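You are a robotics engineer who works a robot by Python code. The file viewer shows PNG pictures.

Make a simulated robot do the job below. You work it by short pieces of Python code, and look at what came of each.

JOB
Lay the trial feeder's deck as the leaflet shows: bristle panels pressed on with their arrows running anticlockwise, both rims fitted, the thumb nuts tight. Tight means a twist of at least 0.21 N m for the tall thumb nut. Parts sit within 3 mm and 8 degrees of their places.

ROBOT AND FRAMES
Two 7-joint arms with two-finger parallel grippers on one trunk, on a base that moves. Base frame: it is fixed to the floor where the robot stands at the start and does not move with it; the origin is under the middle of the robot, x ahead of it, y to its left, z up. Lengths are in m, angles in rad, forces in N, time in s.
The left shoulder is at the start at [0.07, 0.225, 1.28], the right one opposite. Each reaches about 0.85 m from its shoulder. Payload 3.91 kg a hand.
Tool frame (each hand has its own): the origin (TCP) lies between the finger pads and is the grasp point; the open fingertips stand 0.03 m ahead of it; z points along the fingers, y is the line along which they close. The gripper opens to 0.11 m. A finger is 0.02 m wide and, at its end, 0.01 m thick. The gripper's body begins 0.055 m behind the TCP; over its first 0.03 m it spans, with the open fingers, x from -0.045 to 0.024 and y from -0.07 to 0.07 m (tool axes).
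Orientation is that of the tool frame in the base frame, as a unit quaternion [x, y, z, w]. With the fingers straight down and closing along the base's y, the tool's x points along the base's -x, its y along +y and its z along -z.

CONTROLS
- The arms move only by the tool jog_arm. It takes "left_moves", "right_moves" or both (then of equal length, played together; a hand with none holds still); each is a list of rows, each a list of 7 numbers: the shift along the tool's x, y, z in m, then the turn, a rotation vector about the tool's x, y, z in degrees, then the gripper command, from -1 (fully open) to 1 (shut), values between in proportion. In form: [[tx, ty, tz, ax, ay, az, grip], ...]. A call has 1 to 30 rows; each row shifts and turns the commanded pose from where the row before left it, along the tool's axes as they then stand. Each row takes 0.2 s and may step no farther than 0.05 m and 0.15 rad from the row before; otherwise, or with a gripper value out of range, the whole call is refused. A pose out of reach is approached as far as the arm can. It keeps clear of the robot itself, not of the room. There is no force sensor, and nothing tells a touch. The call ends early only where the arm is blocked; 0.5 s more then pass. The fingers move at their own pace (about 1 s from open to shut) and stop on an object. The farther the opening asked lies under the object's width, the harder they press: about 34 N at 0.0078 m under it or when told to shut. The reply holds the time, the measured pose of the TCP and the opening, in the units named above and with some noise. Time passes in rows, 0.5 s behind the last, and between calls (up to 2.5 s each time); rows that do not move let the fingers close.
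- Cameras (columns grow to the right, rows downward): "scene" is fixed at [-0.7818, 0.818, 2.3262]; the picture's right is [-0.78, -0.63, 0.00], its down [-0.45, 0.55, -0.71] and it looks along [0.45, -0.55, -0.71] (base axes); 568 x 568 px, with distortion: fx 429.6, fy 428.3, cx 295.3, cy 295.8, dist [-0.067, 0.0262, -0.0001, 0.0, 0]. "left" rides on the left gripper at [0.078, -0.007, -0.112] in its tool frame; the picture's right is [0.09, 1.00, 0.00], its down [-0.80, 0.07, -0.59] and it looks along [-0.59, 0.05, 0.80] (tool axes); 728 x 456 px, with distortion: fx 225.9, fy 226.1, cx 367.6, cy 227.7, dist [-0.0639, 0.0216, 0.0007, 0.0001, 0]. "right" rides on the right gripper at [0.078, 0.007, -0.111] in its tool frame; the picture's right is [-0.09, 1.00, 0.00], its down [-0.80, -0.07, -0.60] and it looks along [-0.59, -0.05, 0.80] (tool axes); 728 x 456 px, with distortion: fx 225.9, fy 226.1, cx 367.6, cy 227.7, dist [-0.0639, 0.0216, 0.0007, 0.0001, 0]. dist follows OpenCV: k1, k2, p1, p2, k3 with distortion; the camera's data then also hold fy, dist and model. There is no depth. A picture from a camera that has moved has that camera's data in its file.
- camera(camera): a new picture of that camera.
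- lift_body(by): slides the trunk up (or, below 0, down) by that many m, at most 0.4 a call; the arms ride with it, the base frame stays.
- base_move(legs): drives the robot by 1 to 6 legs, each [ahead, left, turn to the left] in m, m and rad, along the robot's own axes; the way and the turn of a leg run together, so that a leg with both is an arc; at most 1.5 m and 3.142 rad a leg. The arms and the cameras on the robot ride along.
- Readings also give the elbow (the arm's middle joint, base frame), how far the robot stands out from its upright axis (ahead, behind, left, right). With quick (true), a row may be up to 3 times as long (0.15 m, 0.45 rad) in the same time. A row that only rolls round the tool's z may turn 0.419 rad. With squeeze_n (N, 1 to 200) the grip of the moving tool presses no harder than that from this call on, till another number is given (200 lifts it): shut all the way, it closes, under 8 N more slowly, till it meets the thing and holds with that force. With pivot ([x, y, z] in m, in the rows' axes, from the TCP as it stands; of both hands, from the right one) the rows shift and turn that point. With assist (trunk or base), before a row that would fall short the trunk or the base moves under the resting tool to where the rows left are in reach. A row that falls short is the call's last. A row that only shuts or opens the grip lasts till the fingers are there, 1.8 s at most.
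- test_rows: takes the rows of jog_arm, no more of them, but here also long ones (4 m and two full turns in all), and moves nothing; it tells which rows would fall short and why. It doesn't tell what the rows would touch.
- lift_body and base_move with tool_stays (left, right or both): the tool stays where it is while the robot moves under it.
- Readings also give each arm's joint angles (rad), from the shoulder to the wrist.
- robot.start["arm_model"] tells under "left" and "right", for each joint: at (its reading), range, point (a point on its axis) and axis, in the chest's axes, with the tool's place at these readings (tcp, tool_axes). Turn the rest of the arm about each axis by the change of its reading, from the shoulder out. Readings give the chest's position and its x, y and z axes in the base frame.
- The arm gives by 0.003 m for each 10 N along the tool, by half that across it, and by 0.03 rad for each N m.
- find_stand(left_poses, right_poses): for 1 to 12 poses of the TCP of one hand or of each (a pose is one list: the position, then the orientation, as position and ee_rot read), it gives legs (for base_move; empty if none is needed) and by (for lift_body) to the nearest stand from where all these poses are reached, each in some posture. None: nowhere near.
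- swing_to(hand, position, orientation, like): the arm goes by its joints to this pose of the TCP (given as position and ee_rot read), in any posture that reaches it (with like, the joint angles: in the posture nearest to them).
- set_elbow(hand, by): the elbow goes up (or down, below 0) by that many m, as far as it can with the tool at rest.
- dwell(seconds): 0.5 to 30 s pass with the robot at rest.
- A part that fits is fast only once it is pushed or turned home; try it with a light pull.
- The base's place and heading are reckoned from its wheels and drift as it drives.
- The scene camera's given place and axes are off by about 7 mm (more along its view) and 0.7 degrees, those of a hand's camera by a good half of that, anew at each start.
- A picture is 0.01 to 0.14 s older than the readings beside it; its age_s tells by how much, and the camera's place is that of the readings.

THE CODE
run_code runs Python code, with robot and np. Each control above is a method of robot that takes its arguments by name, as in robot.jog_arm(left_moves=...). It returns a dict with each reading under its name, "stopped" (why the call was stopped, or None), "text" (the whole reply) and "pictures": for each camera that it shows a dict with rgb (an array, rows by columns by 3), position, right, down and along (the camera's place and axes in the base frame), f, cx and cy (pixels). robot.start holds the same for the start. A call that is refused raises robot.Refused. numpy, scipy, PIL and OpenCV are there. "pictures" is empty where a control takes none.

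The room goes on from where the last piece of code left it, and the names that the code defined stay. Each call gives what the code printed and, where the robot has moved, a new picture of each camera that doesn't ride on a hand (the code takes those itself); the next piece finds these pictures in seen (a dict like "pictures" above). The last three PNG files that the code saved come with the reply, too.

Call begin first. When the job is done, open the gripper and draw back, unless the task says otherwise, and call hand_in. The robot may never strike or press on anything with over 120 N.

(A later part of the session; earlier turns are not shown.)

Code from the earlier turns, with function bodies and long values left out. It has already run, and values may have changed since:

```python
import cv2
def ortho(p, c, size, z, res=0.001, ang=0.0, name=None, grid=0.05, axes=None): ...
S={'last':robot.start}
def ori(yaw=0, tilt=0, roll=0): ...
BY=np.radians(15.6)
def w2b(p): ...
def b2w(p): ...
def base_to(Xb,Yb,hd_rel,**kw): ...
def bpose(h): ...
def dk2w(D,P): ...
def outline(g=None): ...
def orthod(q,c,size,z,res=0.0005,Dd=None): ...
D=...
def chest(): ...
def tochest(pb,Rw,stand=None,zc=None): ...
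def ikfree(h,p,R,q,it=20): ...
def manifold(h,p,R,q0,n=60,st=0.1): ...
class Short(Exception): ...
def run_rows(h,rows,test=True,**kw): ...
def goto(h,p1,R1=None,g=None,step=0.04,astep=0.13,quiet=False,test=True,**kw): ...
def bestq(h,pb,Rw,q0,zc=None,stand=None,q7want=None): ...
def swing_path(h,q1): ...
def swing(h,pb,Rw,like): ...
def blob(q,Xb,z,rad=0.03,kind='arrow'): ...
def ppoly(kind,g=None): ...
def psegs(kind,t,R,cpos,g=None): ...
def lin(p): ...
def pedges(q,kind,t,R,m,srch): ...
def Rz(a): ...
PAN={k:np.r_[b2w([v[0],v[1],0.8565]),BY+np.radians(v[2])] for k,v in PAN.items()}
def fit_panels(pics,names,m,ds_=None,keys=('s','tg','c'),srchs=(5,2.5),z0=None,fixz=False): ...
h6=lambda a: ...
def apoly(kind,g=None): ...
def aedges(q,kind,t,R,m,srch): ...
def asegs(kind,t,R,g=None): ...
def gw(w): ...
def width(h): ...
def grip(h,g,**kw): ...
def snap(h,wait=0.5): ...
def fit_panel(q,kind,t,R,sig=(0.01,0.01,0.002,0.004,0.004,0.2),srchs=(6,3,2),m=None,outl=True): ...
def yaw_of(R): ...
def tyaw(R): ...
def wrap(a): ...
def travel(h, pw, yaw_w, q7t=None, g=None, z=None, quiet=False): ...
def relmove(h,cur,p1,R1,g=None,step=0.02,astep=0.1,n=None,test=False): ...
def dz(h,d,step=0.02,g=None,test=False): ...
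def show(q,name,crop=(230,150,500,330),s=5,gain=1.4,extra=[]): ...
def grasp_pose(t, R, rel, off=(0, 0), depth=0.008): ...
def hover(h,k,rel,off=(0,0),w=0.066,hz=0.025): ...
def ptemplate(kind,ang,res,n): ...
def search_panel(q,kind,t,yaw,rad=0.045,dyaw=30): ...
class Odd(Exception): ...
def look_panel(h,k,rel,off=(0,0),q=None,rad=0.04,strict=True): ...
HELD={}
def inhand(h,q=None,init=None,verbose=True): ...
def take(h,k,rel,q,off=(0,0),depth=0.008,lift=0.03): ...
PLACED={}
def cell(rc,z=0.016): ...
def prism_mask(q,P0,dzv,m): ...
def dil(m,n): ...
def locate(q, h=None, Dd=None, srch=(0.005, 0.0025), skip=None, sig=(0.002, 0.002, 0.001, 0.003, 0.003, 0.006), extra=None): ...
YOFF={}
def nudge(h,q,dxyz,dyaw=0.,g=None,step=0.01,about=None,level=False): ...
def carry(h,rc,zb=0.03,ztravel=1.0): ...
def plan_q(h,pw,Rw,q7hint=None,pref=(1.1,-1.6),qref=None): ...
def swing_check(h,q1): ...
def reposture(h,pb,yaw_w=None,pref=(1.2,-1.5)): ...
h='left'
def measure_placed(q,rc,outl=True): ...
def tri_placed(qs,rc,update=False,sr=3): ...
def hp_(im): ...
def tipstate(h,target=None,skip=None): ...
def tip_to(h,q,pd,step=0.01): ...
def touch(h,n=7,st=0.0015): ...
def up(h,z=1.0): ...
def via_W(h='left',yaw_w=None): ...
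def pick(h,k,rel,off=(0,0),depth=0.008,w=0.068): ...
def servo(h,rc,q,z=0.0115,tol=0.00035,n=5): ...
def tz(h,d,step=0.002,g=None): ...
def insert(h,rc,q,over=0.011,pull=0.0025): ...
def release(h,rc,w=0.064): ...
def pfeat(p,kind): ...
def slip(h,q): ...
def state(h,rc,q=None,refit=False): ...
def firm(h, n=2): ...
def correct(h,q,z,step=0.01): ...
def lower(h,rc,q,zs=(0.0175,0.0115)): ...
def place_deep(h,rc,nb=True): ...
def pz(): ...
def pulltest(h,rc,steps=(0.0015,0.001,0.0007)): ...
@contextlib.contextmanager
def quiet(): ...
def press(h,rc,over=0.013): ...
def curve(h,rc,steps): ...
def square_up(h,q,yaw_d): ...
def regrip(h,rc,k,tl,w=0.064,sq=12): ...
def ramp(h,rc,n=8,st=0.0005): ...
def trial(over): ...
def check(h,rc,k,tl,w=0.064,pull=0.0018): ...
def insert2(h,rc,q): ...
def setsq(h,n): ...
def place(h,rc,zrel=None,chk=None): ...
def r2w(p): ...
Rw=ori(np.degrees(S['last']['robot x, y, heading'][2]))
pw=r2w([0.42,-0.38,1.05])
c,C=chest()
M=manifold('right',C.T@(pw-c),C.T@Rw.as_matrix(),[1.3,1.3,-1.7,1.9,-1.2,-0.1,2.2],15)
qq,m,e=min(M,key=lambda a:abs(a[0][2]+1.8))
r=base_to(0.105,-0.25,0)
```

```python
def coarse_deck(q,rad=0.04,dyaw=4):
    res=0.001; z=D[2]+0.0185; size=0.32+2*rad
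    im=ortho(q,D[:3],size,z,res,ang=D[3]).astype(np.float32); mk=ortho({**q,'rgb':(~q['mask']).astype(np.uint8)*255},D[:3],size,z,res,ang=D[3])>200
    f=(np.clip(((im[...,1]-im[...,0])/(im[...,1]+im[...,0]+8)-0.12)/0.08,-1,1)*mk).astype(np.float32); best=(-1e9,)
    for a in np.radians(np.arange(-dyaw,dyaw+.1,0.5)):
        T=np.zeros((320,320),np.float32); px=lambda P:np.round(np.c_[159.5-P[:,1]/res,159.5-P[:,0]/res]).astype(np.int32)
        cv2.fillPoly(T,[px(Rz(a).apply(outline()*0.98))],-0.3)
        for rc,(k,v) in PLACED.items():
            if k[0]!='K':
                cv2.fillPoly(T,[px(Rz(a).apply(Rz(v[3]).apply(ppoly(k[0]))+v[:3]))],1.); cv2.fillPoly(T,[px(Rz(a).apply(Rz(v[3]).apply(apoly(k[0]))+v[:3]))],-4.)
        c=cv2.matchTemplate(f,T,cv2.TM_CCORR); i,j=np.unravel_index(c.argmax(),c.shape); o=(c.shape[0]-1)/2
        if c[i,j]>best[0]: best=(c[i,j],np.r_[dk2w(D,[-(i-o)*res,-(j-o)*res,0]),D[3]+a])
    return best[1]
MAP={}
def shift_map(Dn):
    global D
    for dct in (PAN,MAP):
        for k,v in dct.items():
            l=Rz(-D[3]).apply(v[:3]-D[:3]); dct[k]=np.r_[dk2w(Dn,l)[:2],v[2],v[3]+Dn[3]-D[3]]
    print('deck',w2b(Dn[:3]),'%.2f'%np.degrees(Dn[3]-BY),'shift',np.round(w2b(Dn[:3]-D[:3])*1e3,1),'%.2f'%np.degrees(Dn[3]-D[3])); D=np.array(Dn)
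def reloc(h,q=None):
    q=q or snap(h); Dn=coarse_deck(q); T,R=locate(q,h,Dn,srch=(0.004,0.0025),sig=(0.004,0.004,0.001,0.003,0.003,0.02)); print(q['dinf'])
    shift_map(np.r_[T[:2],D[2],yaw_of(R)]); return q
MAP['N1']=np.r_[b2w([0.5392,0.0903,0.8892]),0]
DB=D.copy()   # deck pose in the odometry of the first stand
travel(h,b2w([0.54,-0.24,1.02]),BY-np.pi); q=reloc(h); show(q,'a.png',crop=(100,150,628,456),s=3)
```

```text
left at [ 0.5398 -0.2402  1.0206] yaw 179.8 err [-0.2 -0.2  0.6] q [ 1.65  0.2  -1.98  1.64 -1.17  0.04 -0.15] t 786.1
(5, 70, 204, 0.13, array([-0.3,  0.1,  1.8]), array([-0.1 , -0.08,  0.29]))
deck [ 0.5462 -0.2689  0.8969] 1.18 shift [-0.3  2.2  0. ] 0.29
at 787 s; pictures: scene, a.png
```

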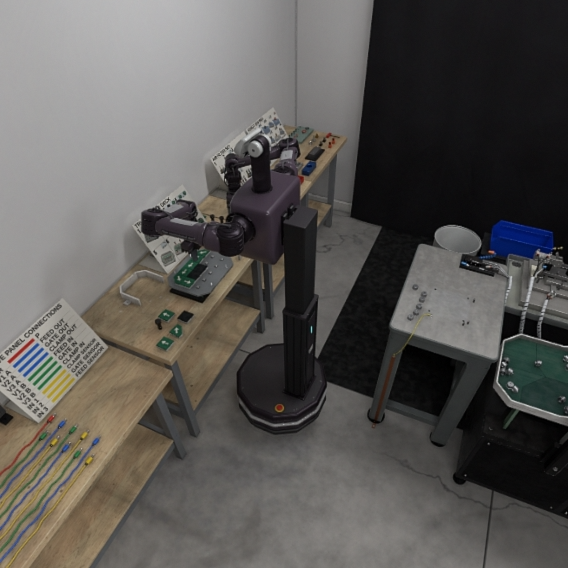

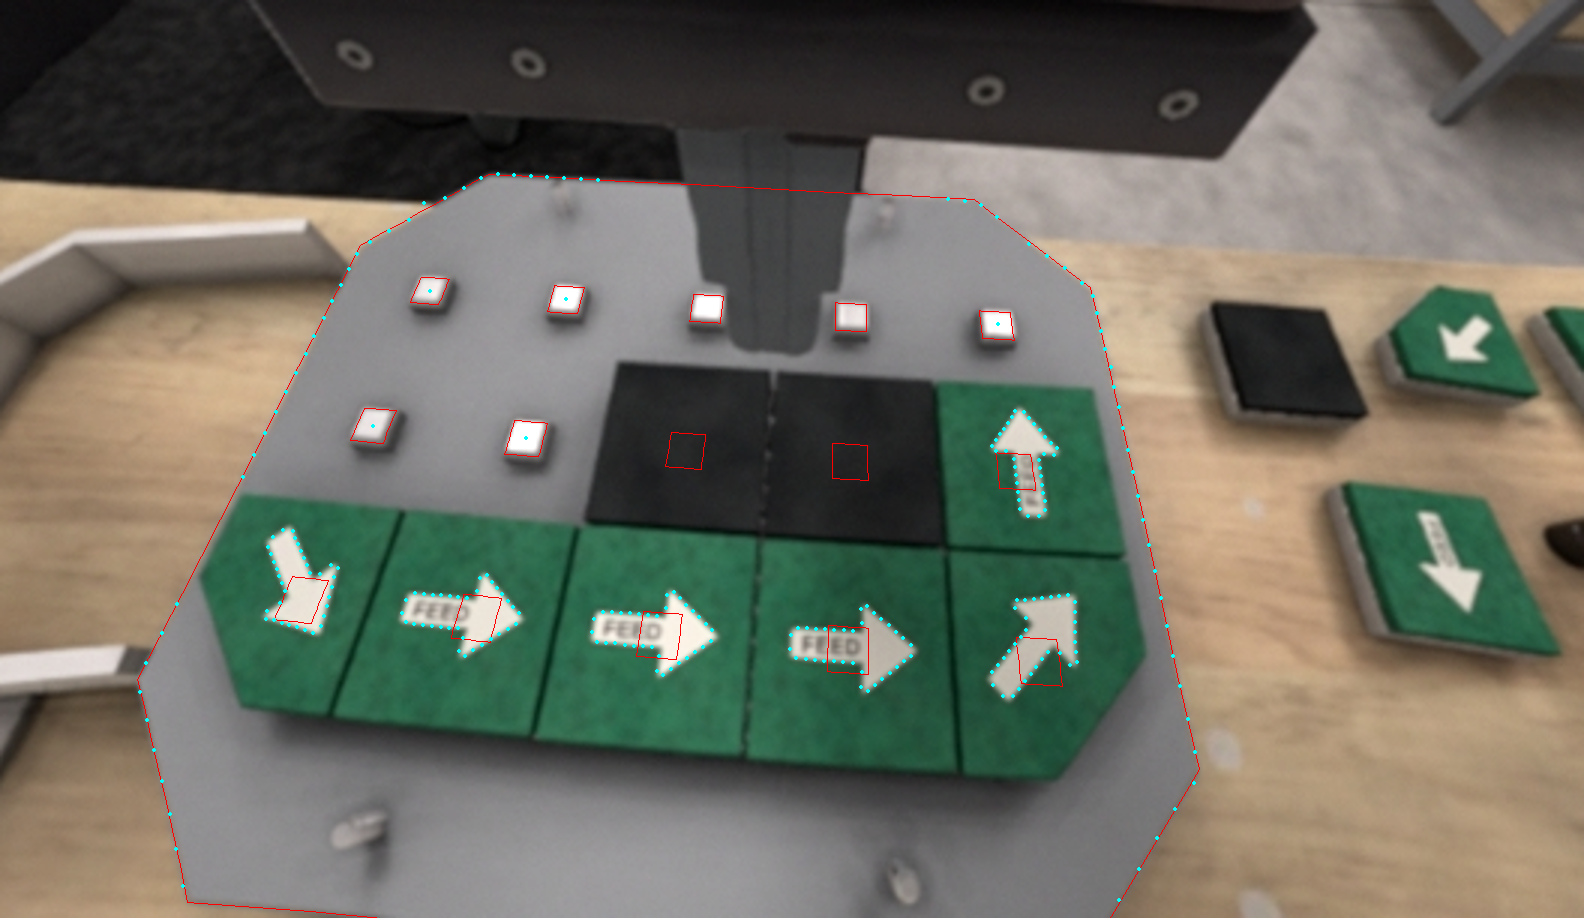

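```python
q=pick(h,'S5',180,(0.014,0),w=0.066); show(q,'b.png'); up(h); q=firm(h); place(h,(1,4),chk=[0,0,0.0225])
```

```text
left at [0.5657 0.021  1.0181] yaw 177.5 err [ 0.2 -0.3 -2.5] q [ 1.78  0.87 -2.18  1.77 -1.1   0.04 -0.76] t 788.6
S5 [0.553  0.0225 0.8564] yaw -2.9 score 0.92 (48, 34, 0.07) moved 1.5 to grasp [ 2.5  2.5 26.7] [-0.33 -0.28 -0.62] w 0.0662
S5 [0.5512 0.0223 0.8567] yaw -3.2 score 0.74 (25, 34, 0.08) moved 1.8 to grasp [-2.   0.4 -7.2] [-0.18  0.22  0.05] w 0.0662
S5 [0.5519 0.0223 0.8566] yaw -3.1 score 0.75 (33, 34, 0.07) moved 0.7 to grasp [-0.6  0.  -7.4] [0.29 0.1  0.03] w 0.0662
closed 0.0542
in hand S5 [-13.83   0.23  22.51] tilt [-0.48  0.35] yaw -179.89 (18, 34, 0.09) w 0.0542
in hand S5 [[-13.68, 0.22, 22.29], [-13.58, 0.21, 22.14]] tilt [-0.67  0.58] yaw -179.90 (23, 34, 0.1) 0.0542
left at [ 0.5647 -0.3812  1.0012] yaw -178.7 err [ 2.5 -0.9  1.2] q [ 1.48 -0.29 -1.9   1.   -1.26  0.09 -0.25] t 800.9
 err [-0.04  0.28 39.79] yaw 0.29 tilt [-0.  -0.1] tip 48.0 | slip (34, 0.14) | deck (2, 25, 204, 0.17, array([ 0.6, -0.1, -0.2]), array([-0.11,  0.06,  0.01])) w 0.0542
 err [-0.98  1.07 25.82] yaw -0.17 tilt [-0.3 -0.1] tip 34.0 | slip (34, 0.14) | deck (1, 26, 201, 0.22, array([-1.2, -0.3,  0.1]), array([-0.08, -0.02,  0.06])) w 0.0542
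 err [ 0.03  0.51 23.63] yaw -0.19 tilt [-0.3 -0. ] tip 31.8 | slip (34, 0.14) | deck (1, 22, 200, 0.19, array([ 1., -1., -0.]), array([-0.12, -0.02,  0.08])) w 0.0542
 err [ 0.09  0.52 23.6 ] yaw -0.17 tilt [-0.2 -0. ] tip 31.8 | slip (34, 0.14) | deck (1, 21, 200, 0.2, array([ 1., -1.,  0.]), array([-0.13,  0.  ,  0.08])) w 0.0542
 err [-0.14  0.29 23.42] yaw 0.33 tilt [-0.3  0. ] tip 31.6 | slip (34, 0.14) | deck (1, 23, 198, 0.22, array([ 0.4, -1. , -0.7]), array([-0.1 , -0.05, -0.01])) w 0.0542
 err [-1.01 -0.99 17.95] yaw 0.34 tilt [-0.2 -0.1] tip 26.1 | slip (34, 0.14) | deck (1, 22, 186, 0.2, array([-1. ,  0.2,  0.5]), array([ 0.03, -0.02,  0.04])) w 0.0542
 err [ 0.06 -0.72 10.71] yaw 0.33 tilt [-0.3 -0. ] tip 18.9 | slip (34, 0.14) | deck (1, 22, 174, 0.22, array([ 0.2, -0.6, -0.8]), array([0.02, 0.01, 0.06])) w 0.0542
 err [-0.4   0.23 11.78] yaw -0.14 tilt [-0.4 -0. ] tip 19.9 | slip (34, 0.14) | deck (1, 22, 180, 0.21, array([ 1. , -0.3, -0.1]), array([ 0.08, -0.1 ,  0.01])) w 0.0542
 err [0.13 0.01 5.37] yaw -0.19 tilt [-0.2  0. ] tip 13.5 | slip (34, 0.14) | deck (1, 22, 172, 0.22, array([-0.9, -1.2,  0.3]), array([-0.  ,  0.06,  0.11])) w 0.0542
 err [ 0.48 -0.29  2.31] yaw -0.17 tilt [-0.3 -0.3] tip 10.5 | slip (34, 0.14) | deck (1, 21, 168, 0.24, array([-1.3, -0.4, -0.3]), array([ 0.02, -0.06,  0.1 ])) w 0.0542
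press (1, 4) touch [   0.09 -112.57   19.44] pressed [   0.09 -112.61   19.39] read 0.9475 0.9474 flex [-0.004   0.0005]
pull (1, 4) S5 moved 0.18 mm flex [-0.0003  0.0002] FAST
at 836 s; pictures: scene, b.png, a.png
```

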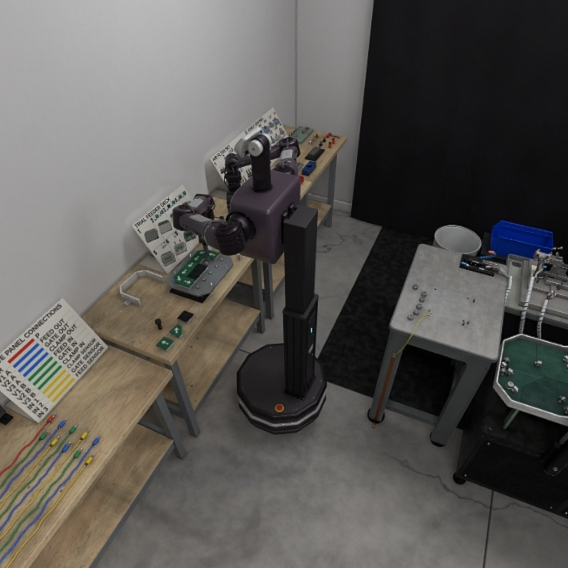

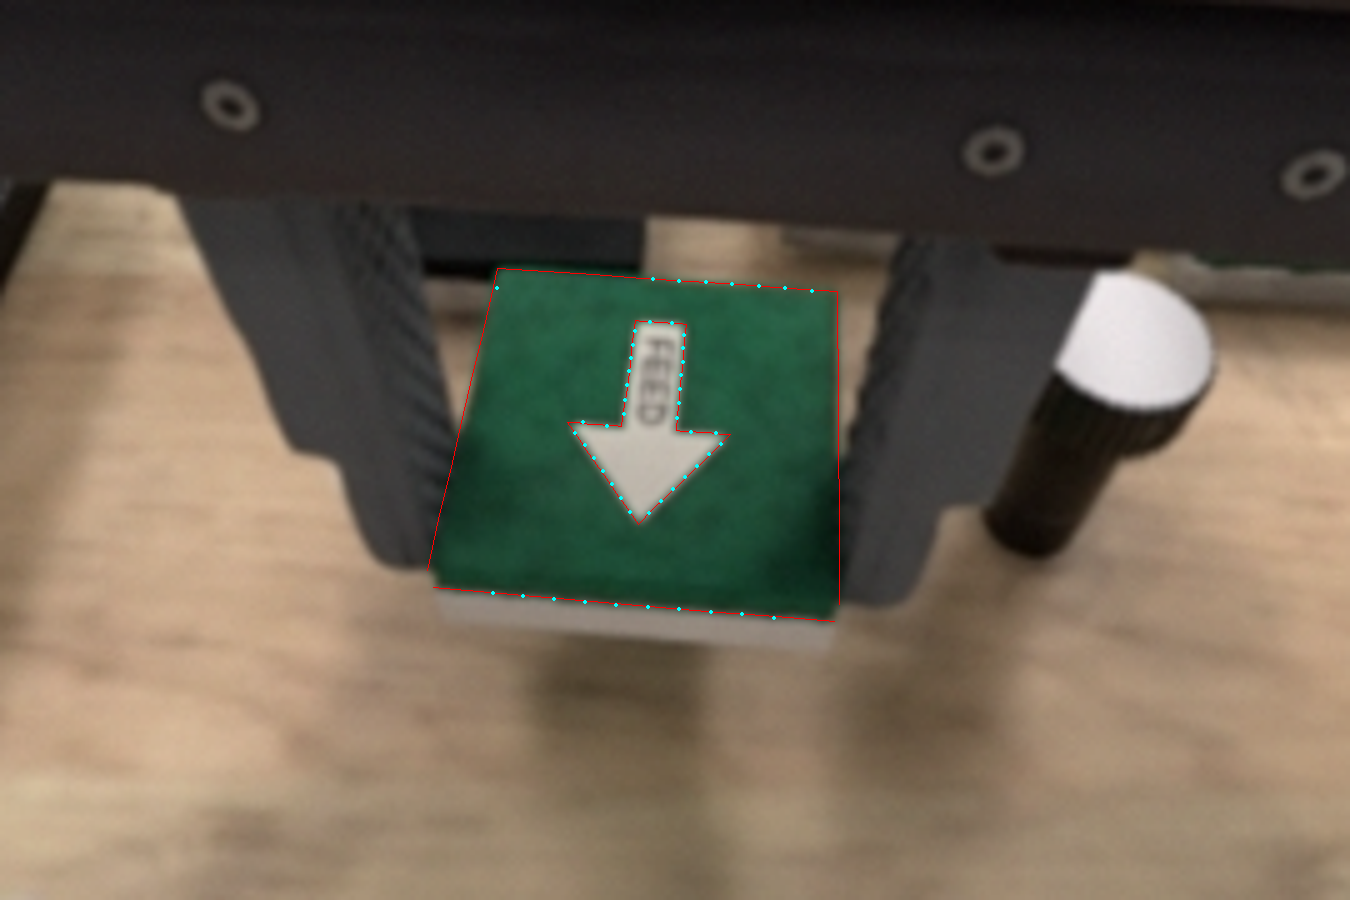

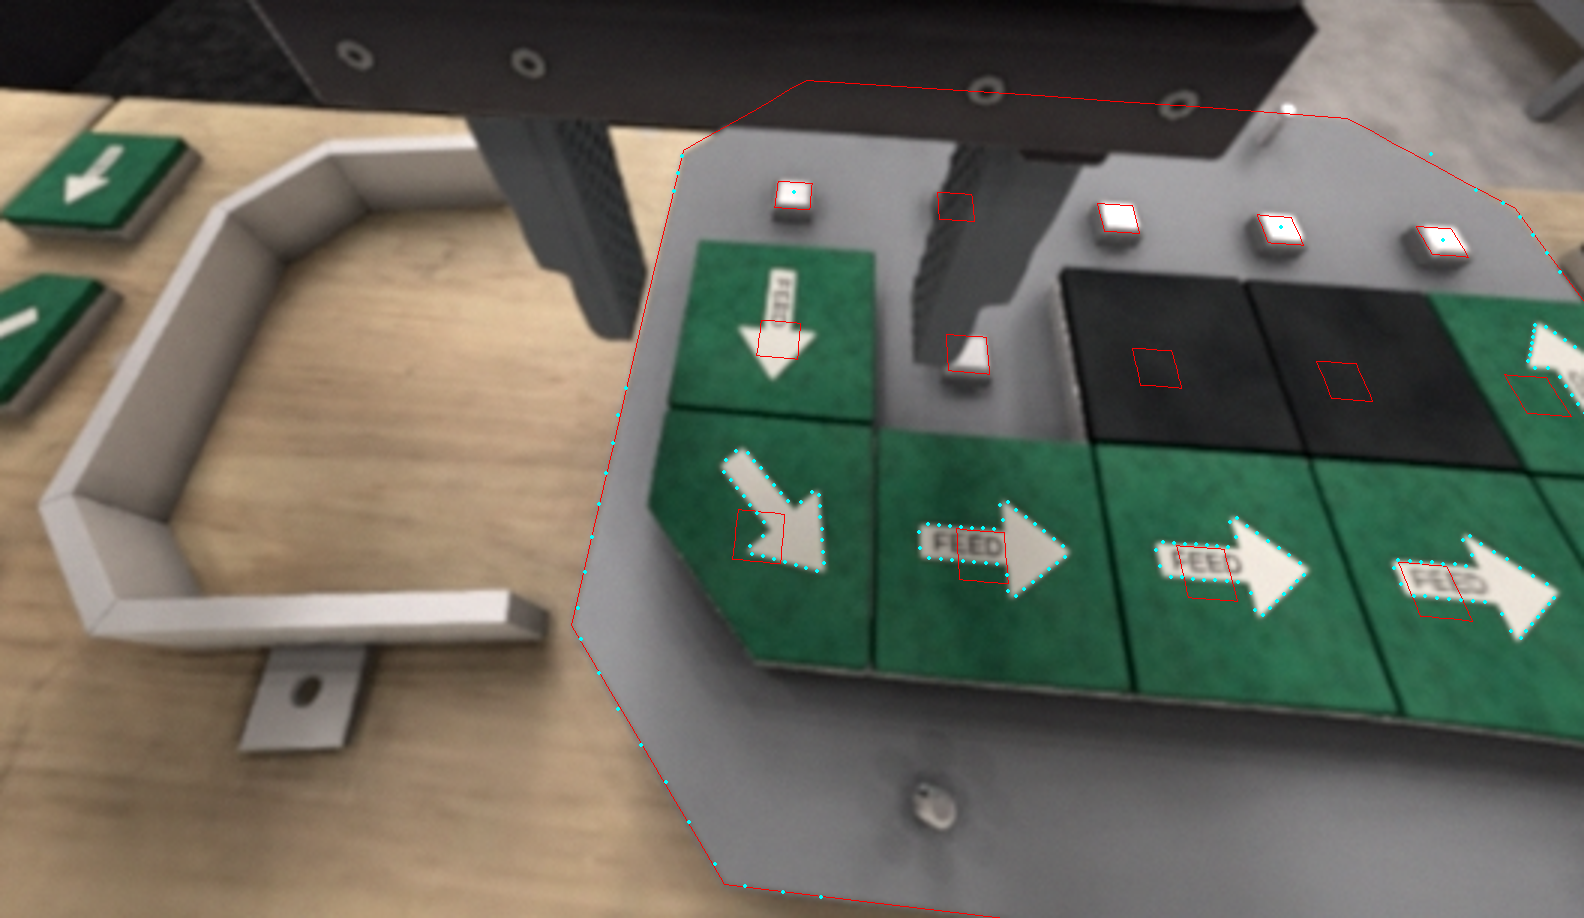

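```python
dz(h,0.012); press(h,(1,4),0.018); rc=(1,4)
q=regrip(h,rc,'S5',np.array([0,0,0.0225])); tot=ramp(h,rc,4,0.00055); tz(h,tot); release(h,rc); setsq(h,200)
```

```text
press (1, 4) touch [  -0.13 -111.59   19.52] pressed [  -0.14 -111.64   19.29] read 0.9464 0.9463 flex [-0.0045  0.0008]
 err [ 0.01 -0.06  1.93] yaw 0.01 tilt [-0.1 -0. ] tip 10.4 | slip (34, 0.31) | deck (1, 25, 167, 0.3, array([ 0. ,  0.4, -0.5]), array([-0.1 , -0.06,  0.04])) w 0.0546
       (array([ 0.0047, -0.0013]), 0.9379)
pull 0.6 [ 0.   -0.09  1.9 ] (34, 0.31) (array([ 0.0044, -0.001 ]), 0.9379)
pull 1.1 [-0.01 -0.04  1.83] (34, 0.31) (array([ 0.0049, -0.0012]), 0.9379)
pull 1.6 [-0.   -0.05  1.88] (34, 0.31) (array([ 0.0056, -0.0011]), 0.9379)
pull 2.2 [-0.38 -0.46  5.27] (34, 0.3) (array([ 0.0049, -0.001 ]), 0.9405)
at 864 s; pictures: scene
```

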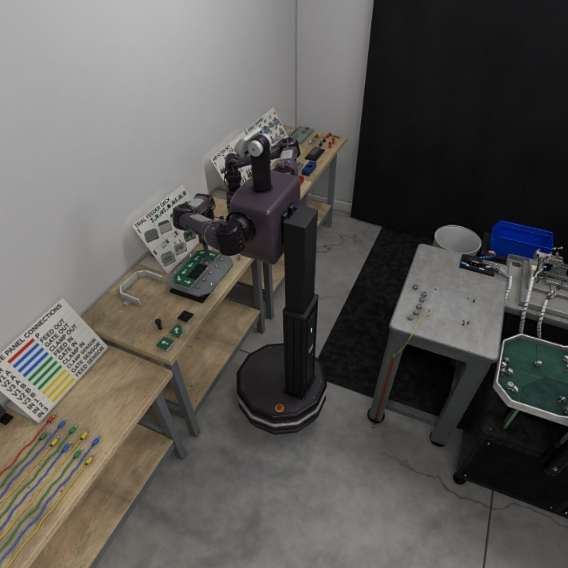

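```python
dz(h,0.012); press(h,(1,4),0.016)
q=pick(h,'K3',180,depth=0.0025,w=0.066); show(q,'b.png'); up(h); q=firm(h); YOFF['K3']=0
zr=0.0197-0.016+(0.03-HELD[h][1][2])+0.0004; print(zr)
place(h,(1,3),zrel=zr)
```

```text
press (1, 4) touch [   1.75 -111.96   19.52] pressed [   1.76 -112.     19.47] read 0.9466 0.9465 flex [-0.0047  0.0007]
left at [ 0.4642 -0.0127  0.9994] yaw 179.1 err [-1.2 -3.3  0.6] q [ 1.63  1.   -2.11  2.09 -1.12 -0.21 -0.56] t 877.0
K3 [ 0.4638 -0.0074  0.8556] yaw -0.7 score 0.88 (48, 0, 0.09) moved 2.5 to grasp [-1.3  0.4 26.2] [ 0.15 -0.45  0.31] w 0.0663
K3 [ 0.4656 -0.0073  0.8556] yaw -0.4 score 0.74 (38, 0, 0.07) moved 1.8 to grasp [-0.8  1.9 -3.7] [-0.2   0.3  -0.41] w 0.0663
K3 [ 0.4658 -0.0084  0.8557] yaw -0.6 score 0.78 (33, 0, 0.08) moved 1.1 to grasp [-0.3 -0.1 -2.1] [ 0.09 -0.36  0.24] w 0.0663
closed 0.0538
in hand K3 [ 0.57  0.23 27.84] tilt [ 0.26 -0.1 ] yaw -180.11 (28, 0, 0.04) w 0.0538
in hand K3 [[0.54, 0.25, 27.94], [0.51, 0.26, 28.0]] tilt [ 0.4  -0.25] yaw -180.17 (28, 0, 0.04) 0.0538
0.006126952760334945
left at [ 0.5452 -0.3244  1.005 ] yaw -179.2 err [-1.7  0.3  5. ] q [ 1.54 -0.08 -1.93  1.34 -1.21  0.04 -0.14] t 889.7
 err [ 1.32 -0.95 39.23] yaw -0.14 tilt [-0.2 -0.1] tip 53.2 | slip (26, 0.08) | deck (1, 33, 222, 0.18, array([ 1.2, -0.4,  0.6]), array([-0.  , -0.14, -0.02])) w 0.0538
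 err [ 0.28 -0.33 26.19] yaw -0.17 tilt [-0.2 -0.1] tip 40.2 | slip (26, 0.17) | deck (1, 32, 221, 0.21, array([-0.2, -0.3,  1.1]), array([ 0.06, -0.06, -0.08])) w 0.0538
 err [-0.83  1.06 23.32] yaw -0.14 tilt [-0.2 -0.1] tip 37.3 | slip (26, 0.19) | deck (1, 32, 222, 0.22, array([ 0.8, -0.9, -0. ]), array([-0.11, -0.05,  0.05])) w 0.0538
 err [-0.15  0.01 23.49] yaw -0.16 tilt [-0.2 -0.1] tip 37.5 | slip (26, 0.19) | deck (1, 30, 221, 0.22, array([-0.1, -0.9,  0.8]), array([-0.07,  0.02,  0.04])) w 0.0538
 err [-0.41 -0.13 17.5 ] yaw -0.15 tilt [-0.2 -0.1] tip 31.5 | slip (24, 0.42) | deck (1, 29, 220, 0.23, array([-0.3,  0.4,  0.8]), array([-0.05,  0.02,  0.01])) w 0.0538
 err [ 0.13  0.32 11.53] yaw -0.16 tilt [-0.1 -0.1] tip 25.5 | slip (25, 0.36) | deck (1, 29, 219, 0.25, array([ 0.5,  0.8, -0.2]), array([-0.02, -0.07,  0.09])) w 0.0538
 err [ 0.44 -0.73  6.34] yaw -0.14 tilt [-0.2  0. ] tip 20.3 | slip (13, 0.18) | deck (1, 24, 216, 0.27, array([ 0.2, -0.4, -0.9]), array([-0.09,  0.03, -0.03])) w 0.0538
press (1, 3) touch [  1.27 -54.87  19.5 ] pressed [  1.27 -54.91  19.37] read 0.9464 0.9463 flex [-0.0042  0.0004]
at 912 s; pictures: scene, b.png, a.png
```

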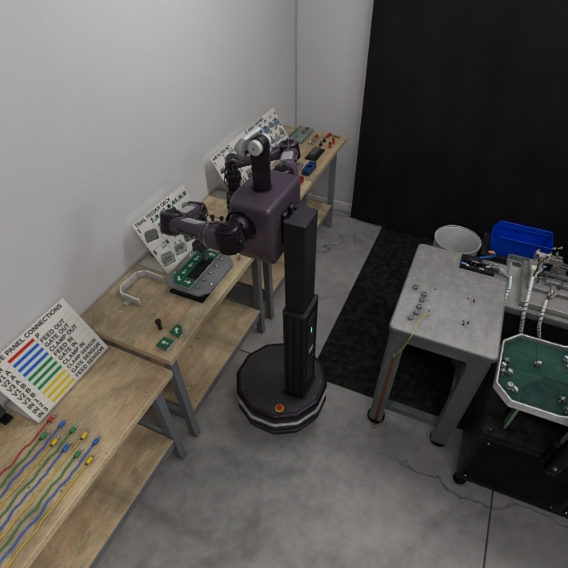

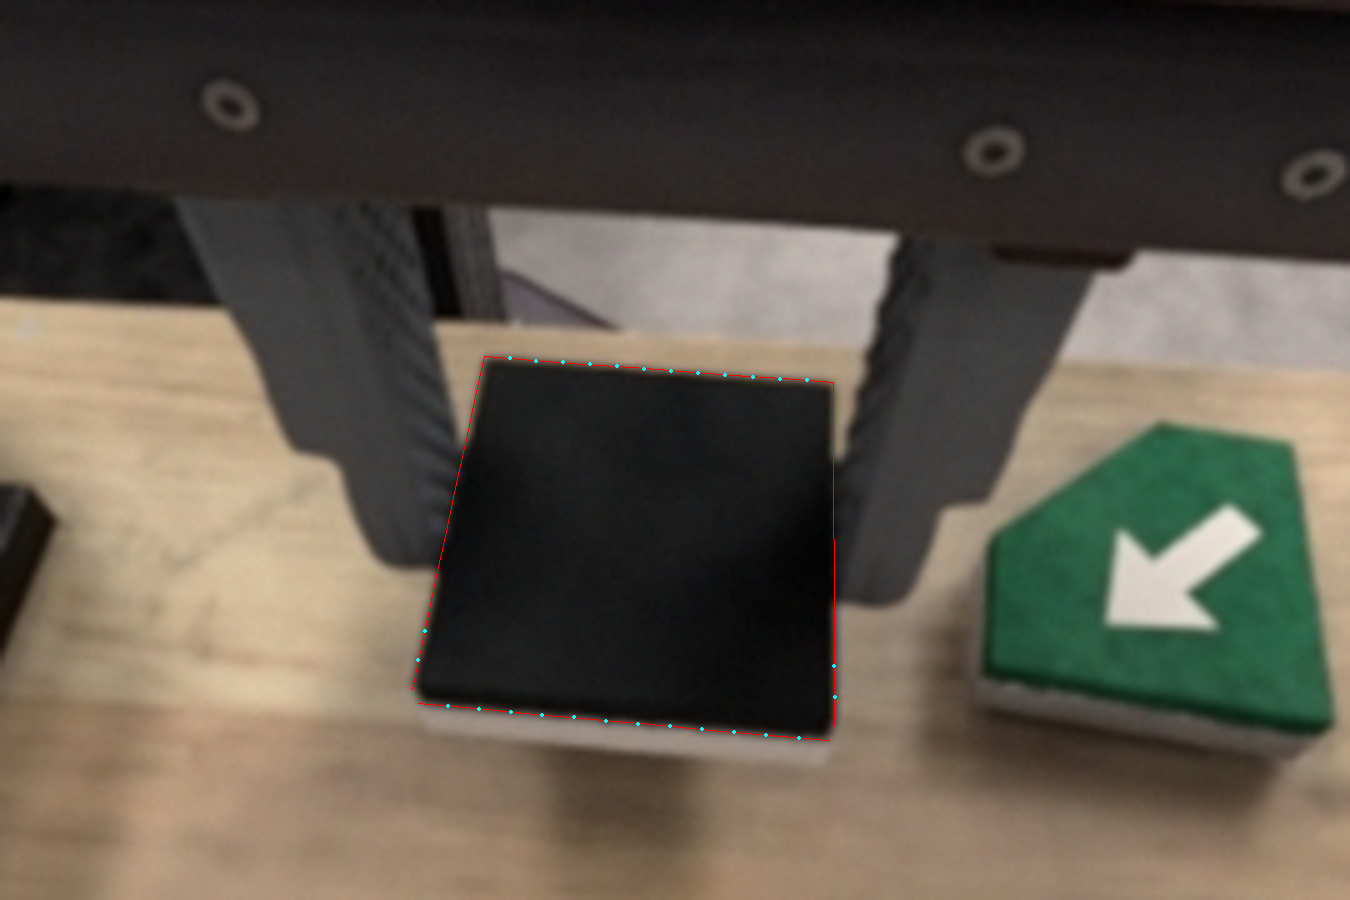

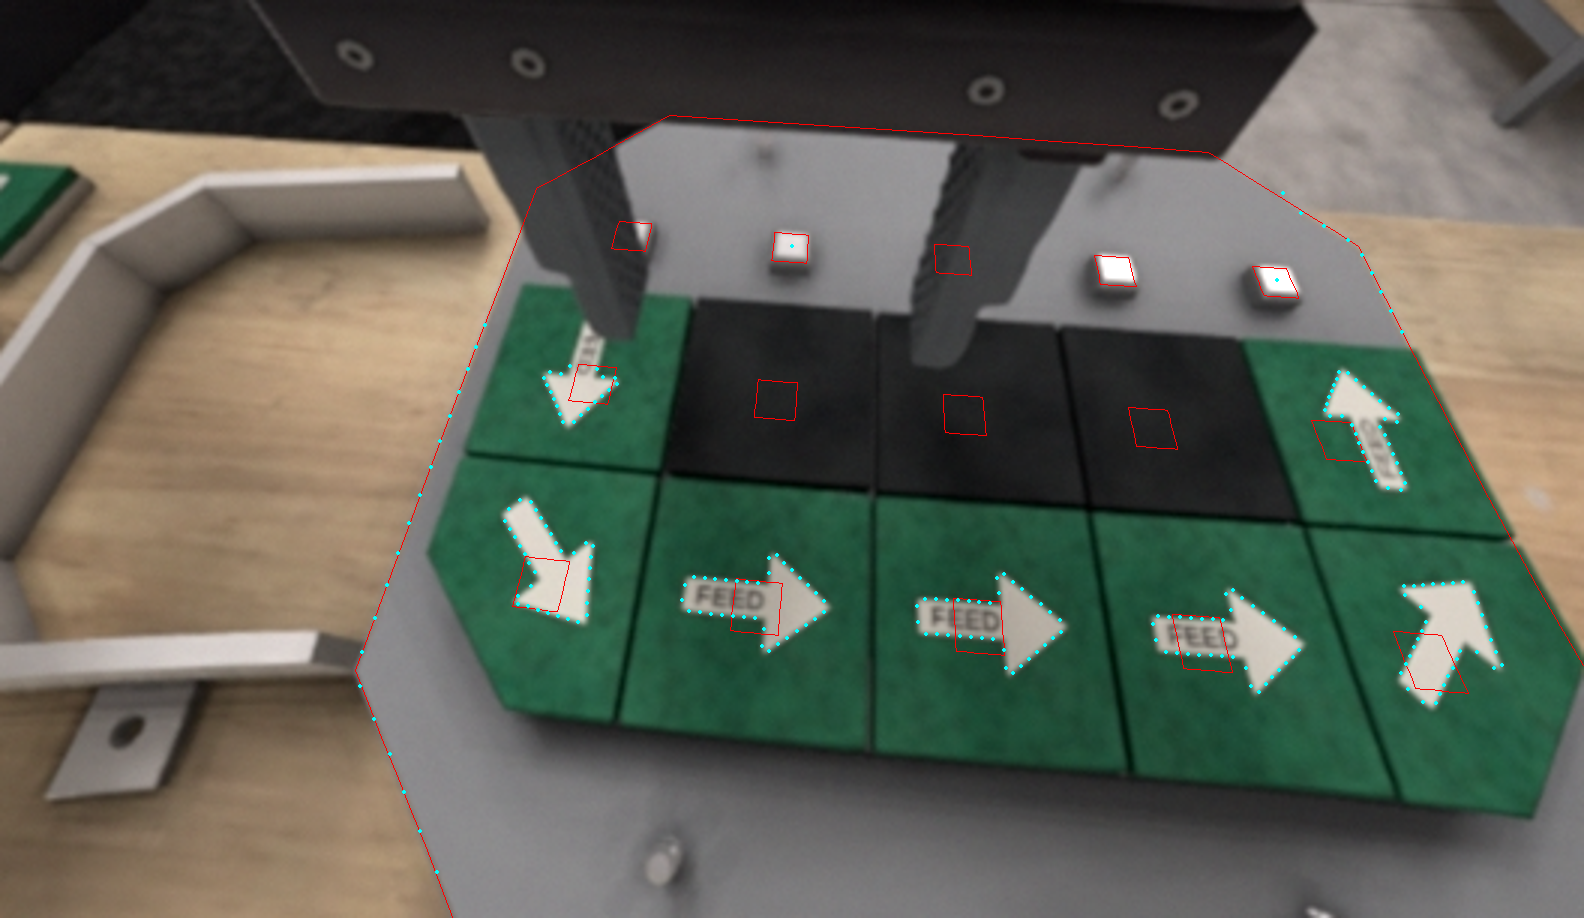

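```python
q=pick(h,'C3',-90,(0,0.013),w=0.066); show(q,'b.png'); up(h); q=firm(h); place(h,(2,0))
```

```text
left at [0.45   0.0912 1.002 ] yaw -96.7 err [ 1.9  1.  -0.5] q [ 1.5   1.36 -1.94  2.06 -1.19 -0.22  0.53] t 916.2
C3 [0.4474 0.077  0.8564] yaw -6.8 score 0.92 (43, 34, 0.11) moved 0.9 to grasp [ 1.2  1.3 26.7] [ 0.11 -0.28 -0.13] w 0.066
C3 [0.4485 0.0771 0.8554] yaw -6.7 score 0.76 (31, 34, 0.06) moved 1.0 to grasp [-0.8 -0.7 -8.2] [0.14 0.1  0.27] w 0.066
C3 [0.4467 0.077  0.8558] yaw -6.7 score 0.75 (30, 34, 0.08) moved 1.7 to grasp [-0.6  0.6 -8.9] [ 0.06  0.18 -0.17] w 0.066
closed 0.0539
in hand C3 [-12.55   0.52  21.37] tilt [-0.31 -0.38] yaw -90.30 (23, 34, 0.07) w 0.0539
in hand C3 [[-12.44, 0.5, 21.24], [-12.4, 0.49, 21.18]] tilt [-0.45 -0.42] yaw -90.31 (23, 34, 0.09) 0.0539
left at [ 0.5008 -0.1567  0.9999] yaw -178.7 err [ 0.5  0.7 -0.1] q [ 1.54  0.51 -1.92  1.89 -1.23 -0.15 -0.2 ] t 930.6
 err [-0.67  1.36 40.65] yaw -0.28 tilt [-0.1  0.1] tip 47.8 | slip (34, 0.13) | deck (3, 34, 206, 0.3, array([ 1.1,  0.3, -0.2]), array([ 0.04, -0.03,  0.13])) w 0.0539
 err [ 0.26  1.67 26.6 ] yaw -0.27 tilt [-0.1  0.2] tip 33.8 | slip (34, 0.14) | deck (3, 35, 199, 0.33, array([-0.3, -0.6,  1. ]), array([-0.06, -0.09,  0.04])) w 0.0539
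 err [-0.89  0.53 22.97] yaw -0.26 tilt [-0.1  0.2] tip 30.2 | slip (34, 0.14) | deck (3, 31, 195, 0.36, array([1.1, 0. , 0.8]), array([ 0.05, -0.14,  0.06])) w 0.0539
 err [-0.39  0.12 23.62] yaw -0.26 tilt [-0.1  0.1] tip 30.8 | slip (34, 0.14) | deck (3, 31, 196, 0.37, array([-0.4, -0.5,  0.8]), array([-0.12, -0.07,  0.1 ])) w 0.0539
 err [-0.05 -0.23 17.15] yaw -0.26 tilt [-0.1  0.1] tip 24.3 | slip (34, 0.13) | deck (3, 32, 177, 0.35, array([ 0.8, -1.1, -0.2]), array([ 0.03, -0.02,  0.06])) w 0.0539
 err [-0.19  0.02 11.97] yaw -0.26 tilt [-0.1  0.1] tip 19.2 | slip (34, 0.13) | deck (3, 31, 167, 0.39, array([ 1.6, -0.9, -1. ]), array([ 0.  , -0.08,  0.09])) w 0.0539
 err [-0.36 -0.3   5.22] yaw -0.23 tilt [-0.1  0.2] tip 12.4 | slip (34, 0.14) | deck (3, 29, 155, 0.47, array([ 0.2, -0.3,  0.7]), array([ 0.1 , -0.14,  0.05])) w 0.0539
 err [ 0.01 -0.32  1.07] yaw -0.24 tilt [-0.2  0.1] tip 8.2 | slip (34, 0.14) | deck (3, 29, 142, 0.47, array([1. , 0.9, 0.3]), array([ 0.04, -0.02,  0.01])) w 0.0539
press (2, 0) touch [-55.01 112.95  19.48] pressed [-55.01 112.82  19.28] read 0.9481 0.9479 flex [-0.004  -0.0004]
at 953 s; pictures: scene, b.png, a.png
```

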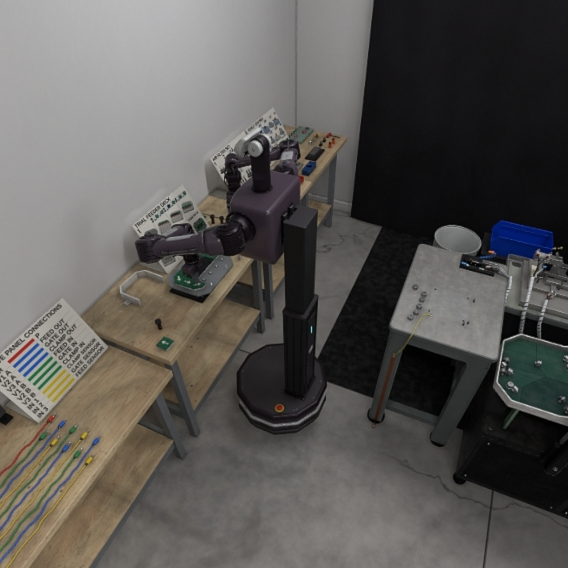

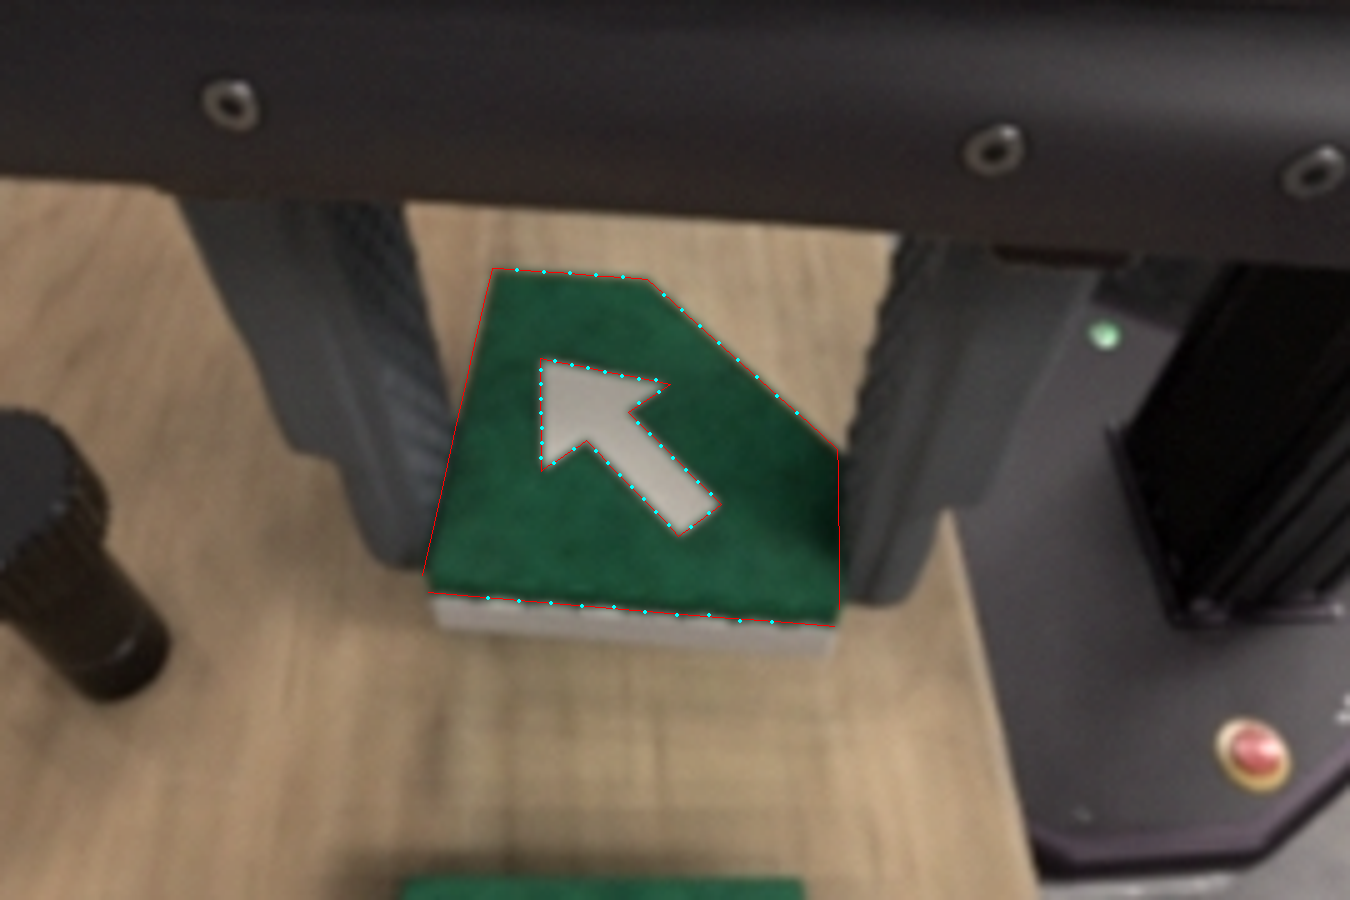

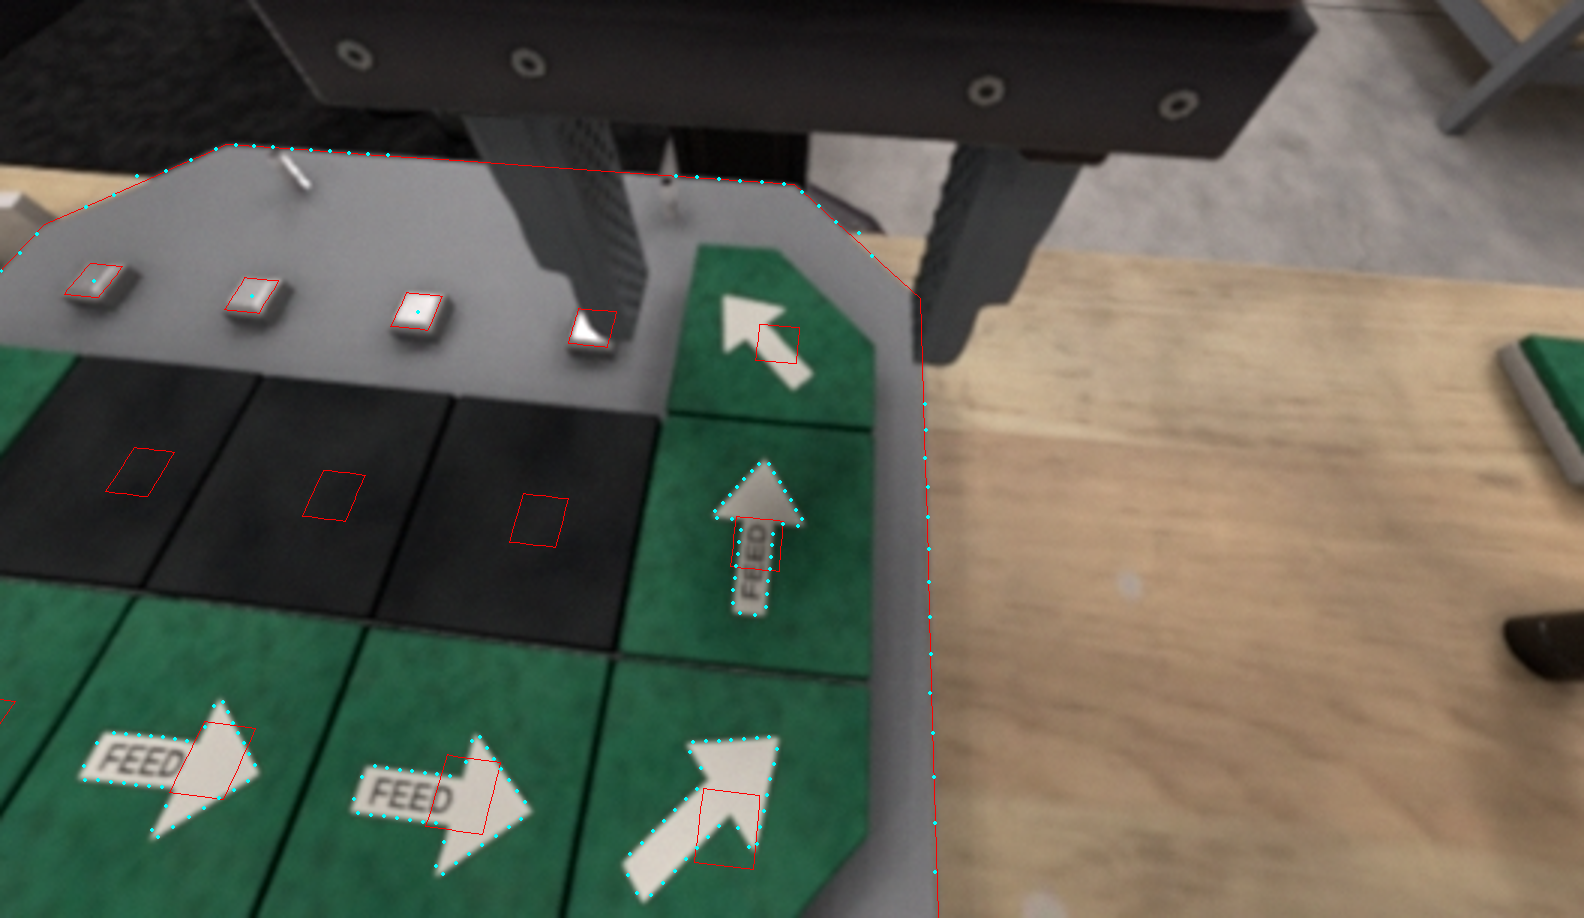

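```python
def zrel(h): return 0.0195-0.016+(0.03-HELD[h][1][2])+0.0005
q=pick(h,'S6',-90,depth=0.0025,w=0.066); up(h); q=firm(h); print(zrel(h))
if not 0.0045<zrel(h)<0.0074: raise Odd('depth')
place(h,(2,1),zrel=zrel(h))
```

```text
left at [0.4549 0.1631 0.998 ] yaw -92.3 err [-0.5  1.9 -2. ] q [ 1.49  1.49 -1.9   1.94 -1.18 -0.15  0.36] t 957.0
S6 [0.4572 0.1611 0.8557] yaw -1.7 score 0.91 (48, 34, 0.11) moved 1.7 to grasp [ 1.7  0.3 24.7] [ 0.21  0.2  -0.72] w 0.0662
S6 [0.4563 0.1611 0.8563] yaw -1.8 score 0.83 (33, 34, 0.09) moved 0.8 to grasp [-0.6 -0.4 -1.4] [ 0.02 -0.16  0.44] w 0.0662
S6 [0.4562 0.1604 0.8562] yaw -1.8 score 0.82 (36, 34, 0.09) moved 0.7 to grasp [ 0.   0.4 -2.2] [ 0.07  0.29 -0.09] w 0.0662
closed 0.0539
in hand S6 [ 0.62  0.37 28.04] tilt [-0.77 -0.15] yaw -90.22 (28, 34, 0.1) w 0.0539
in hand S6 [[0.59, 0.36, 28.09], [0.58, 0.36, 28.11]] tilt [-0.68 -0.31] yaw -90.31 (28, 34, 0.1) 0.0539
0.005896147773024201
left at [ 0.4867 -0.2156  0.9989] yaw -178.7 err [-1.8 -1.9 -1.1] q [ 1.51  0.32 -1.88  1.83 -1.26 -0.14 -0.07] t 969.7
 err [ 1.16  0.71 40.94] yaw -0.29 tilt [0.  0.3] tip 55.0 | slip (34, 0.19) | deck (2, 36, 214, 0.3, array([-0.1, -0.3, -0.4]), array([-0.03, -0.03,  0.01])) w 0.0539
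 err [ 0.28 -0.57 26.32] yaw -0.34 tilt [0.1 0.3] tip 40.4 | slip (34, 0.19) | deck (2, 43, 180, 0.3, array([ 0.2, -0.1,  1.4]), array([-0.03,  0.07,  0.09])) w 0.0539
 err [-0.47 -0.03 23.58] yaw -0.39 tilt [0.1 0.2] tip 37.7 | slip (34, 0.2) | deck (2, 43, 163, 0.25, array([ 0.2,  0.7, -1. ]), array([0.01, 0.04, 0.02])) w 0.0539
 err [-0.3   0.28 23.18] yaw -0.37 tilt [0.1 0.3] tip 37.3 | slip (34, 0.2) | deck (2, 43, 162, 0.24, array([ 0.2,  0.8, -1. ]), array([0.02, 0.04, 0.02])) w 0.0539
 err [ 0.13  0.71 17.27] yaw -0.37 tilt [0.  0.3] tip 31.4 | slip (34, 0.19) | deck (2, 41, 155, 0.24, array([ 0.2, -0.9, -0.3]), array([-0.1 ,  0.01, -0.03])) w 0.0539
 err [-0.23  0.54 11.41] yaw 0.12 tilt [-0.   0.3] tip 25.5 | slip (34, 0.19) | deck (2, 43, 144, 0.23, array([ 0.7, -0.1,  0.6]), array([-0.03, -0.04,  0.12])) w 0.0539
 err [-0.05 -0.06  6.81] yaw 0.12 tilt [-0.1  0.4] tip 20.9 | slip (34, 0.19) | deck (2, 32, 132, 0.26, array([0.2, 0.7, 0.1]), array([-0.01, -0.11,  0.01])) w 0.0539
press (2, 1) touch [-56.26  55.71  19.56] pressed [-56.24  55.66  19.47] read 0.9459 0.9458 flex [-0.0047 -0.0008]
at 992 s; pictures: scene, a.png
```

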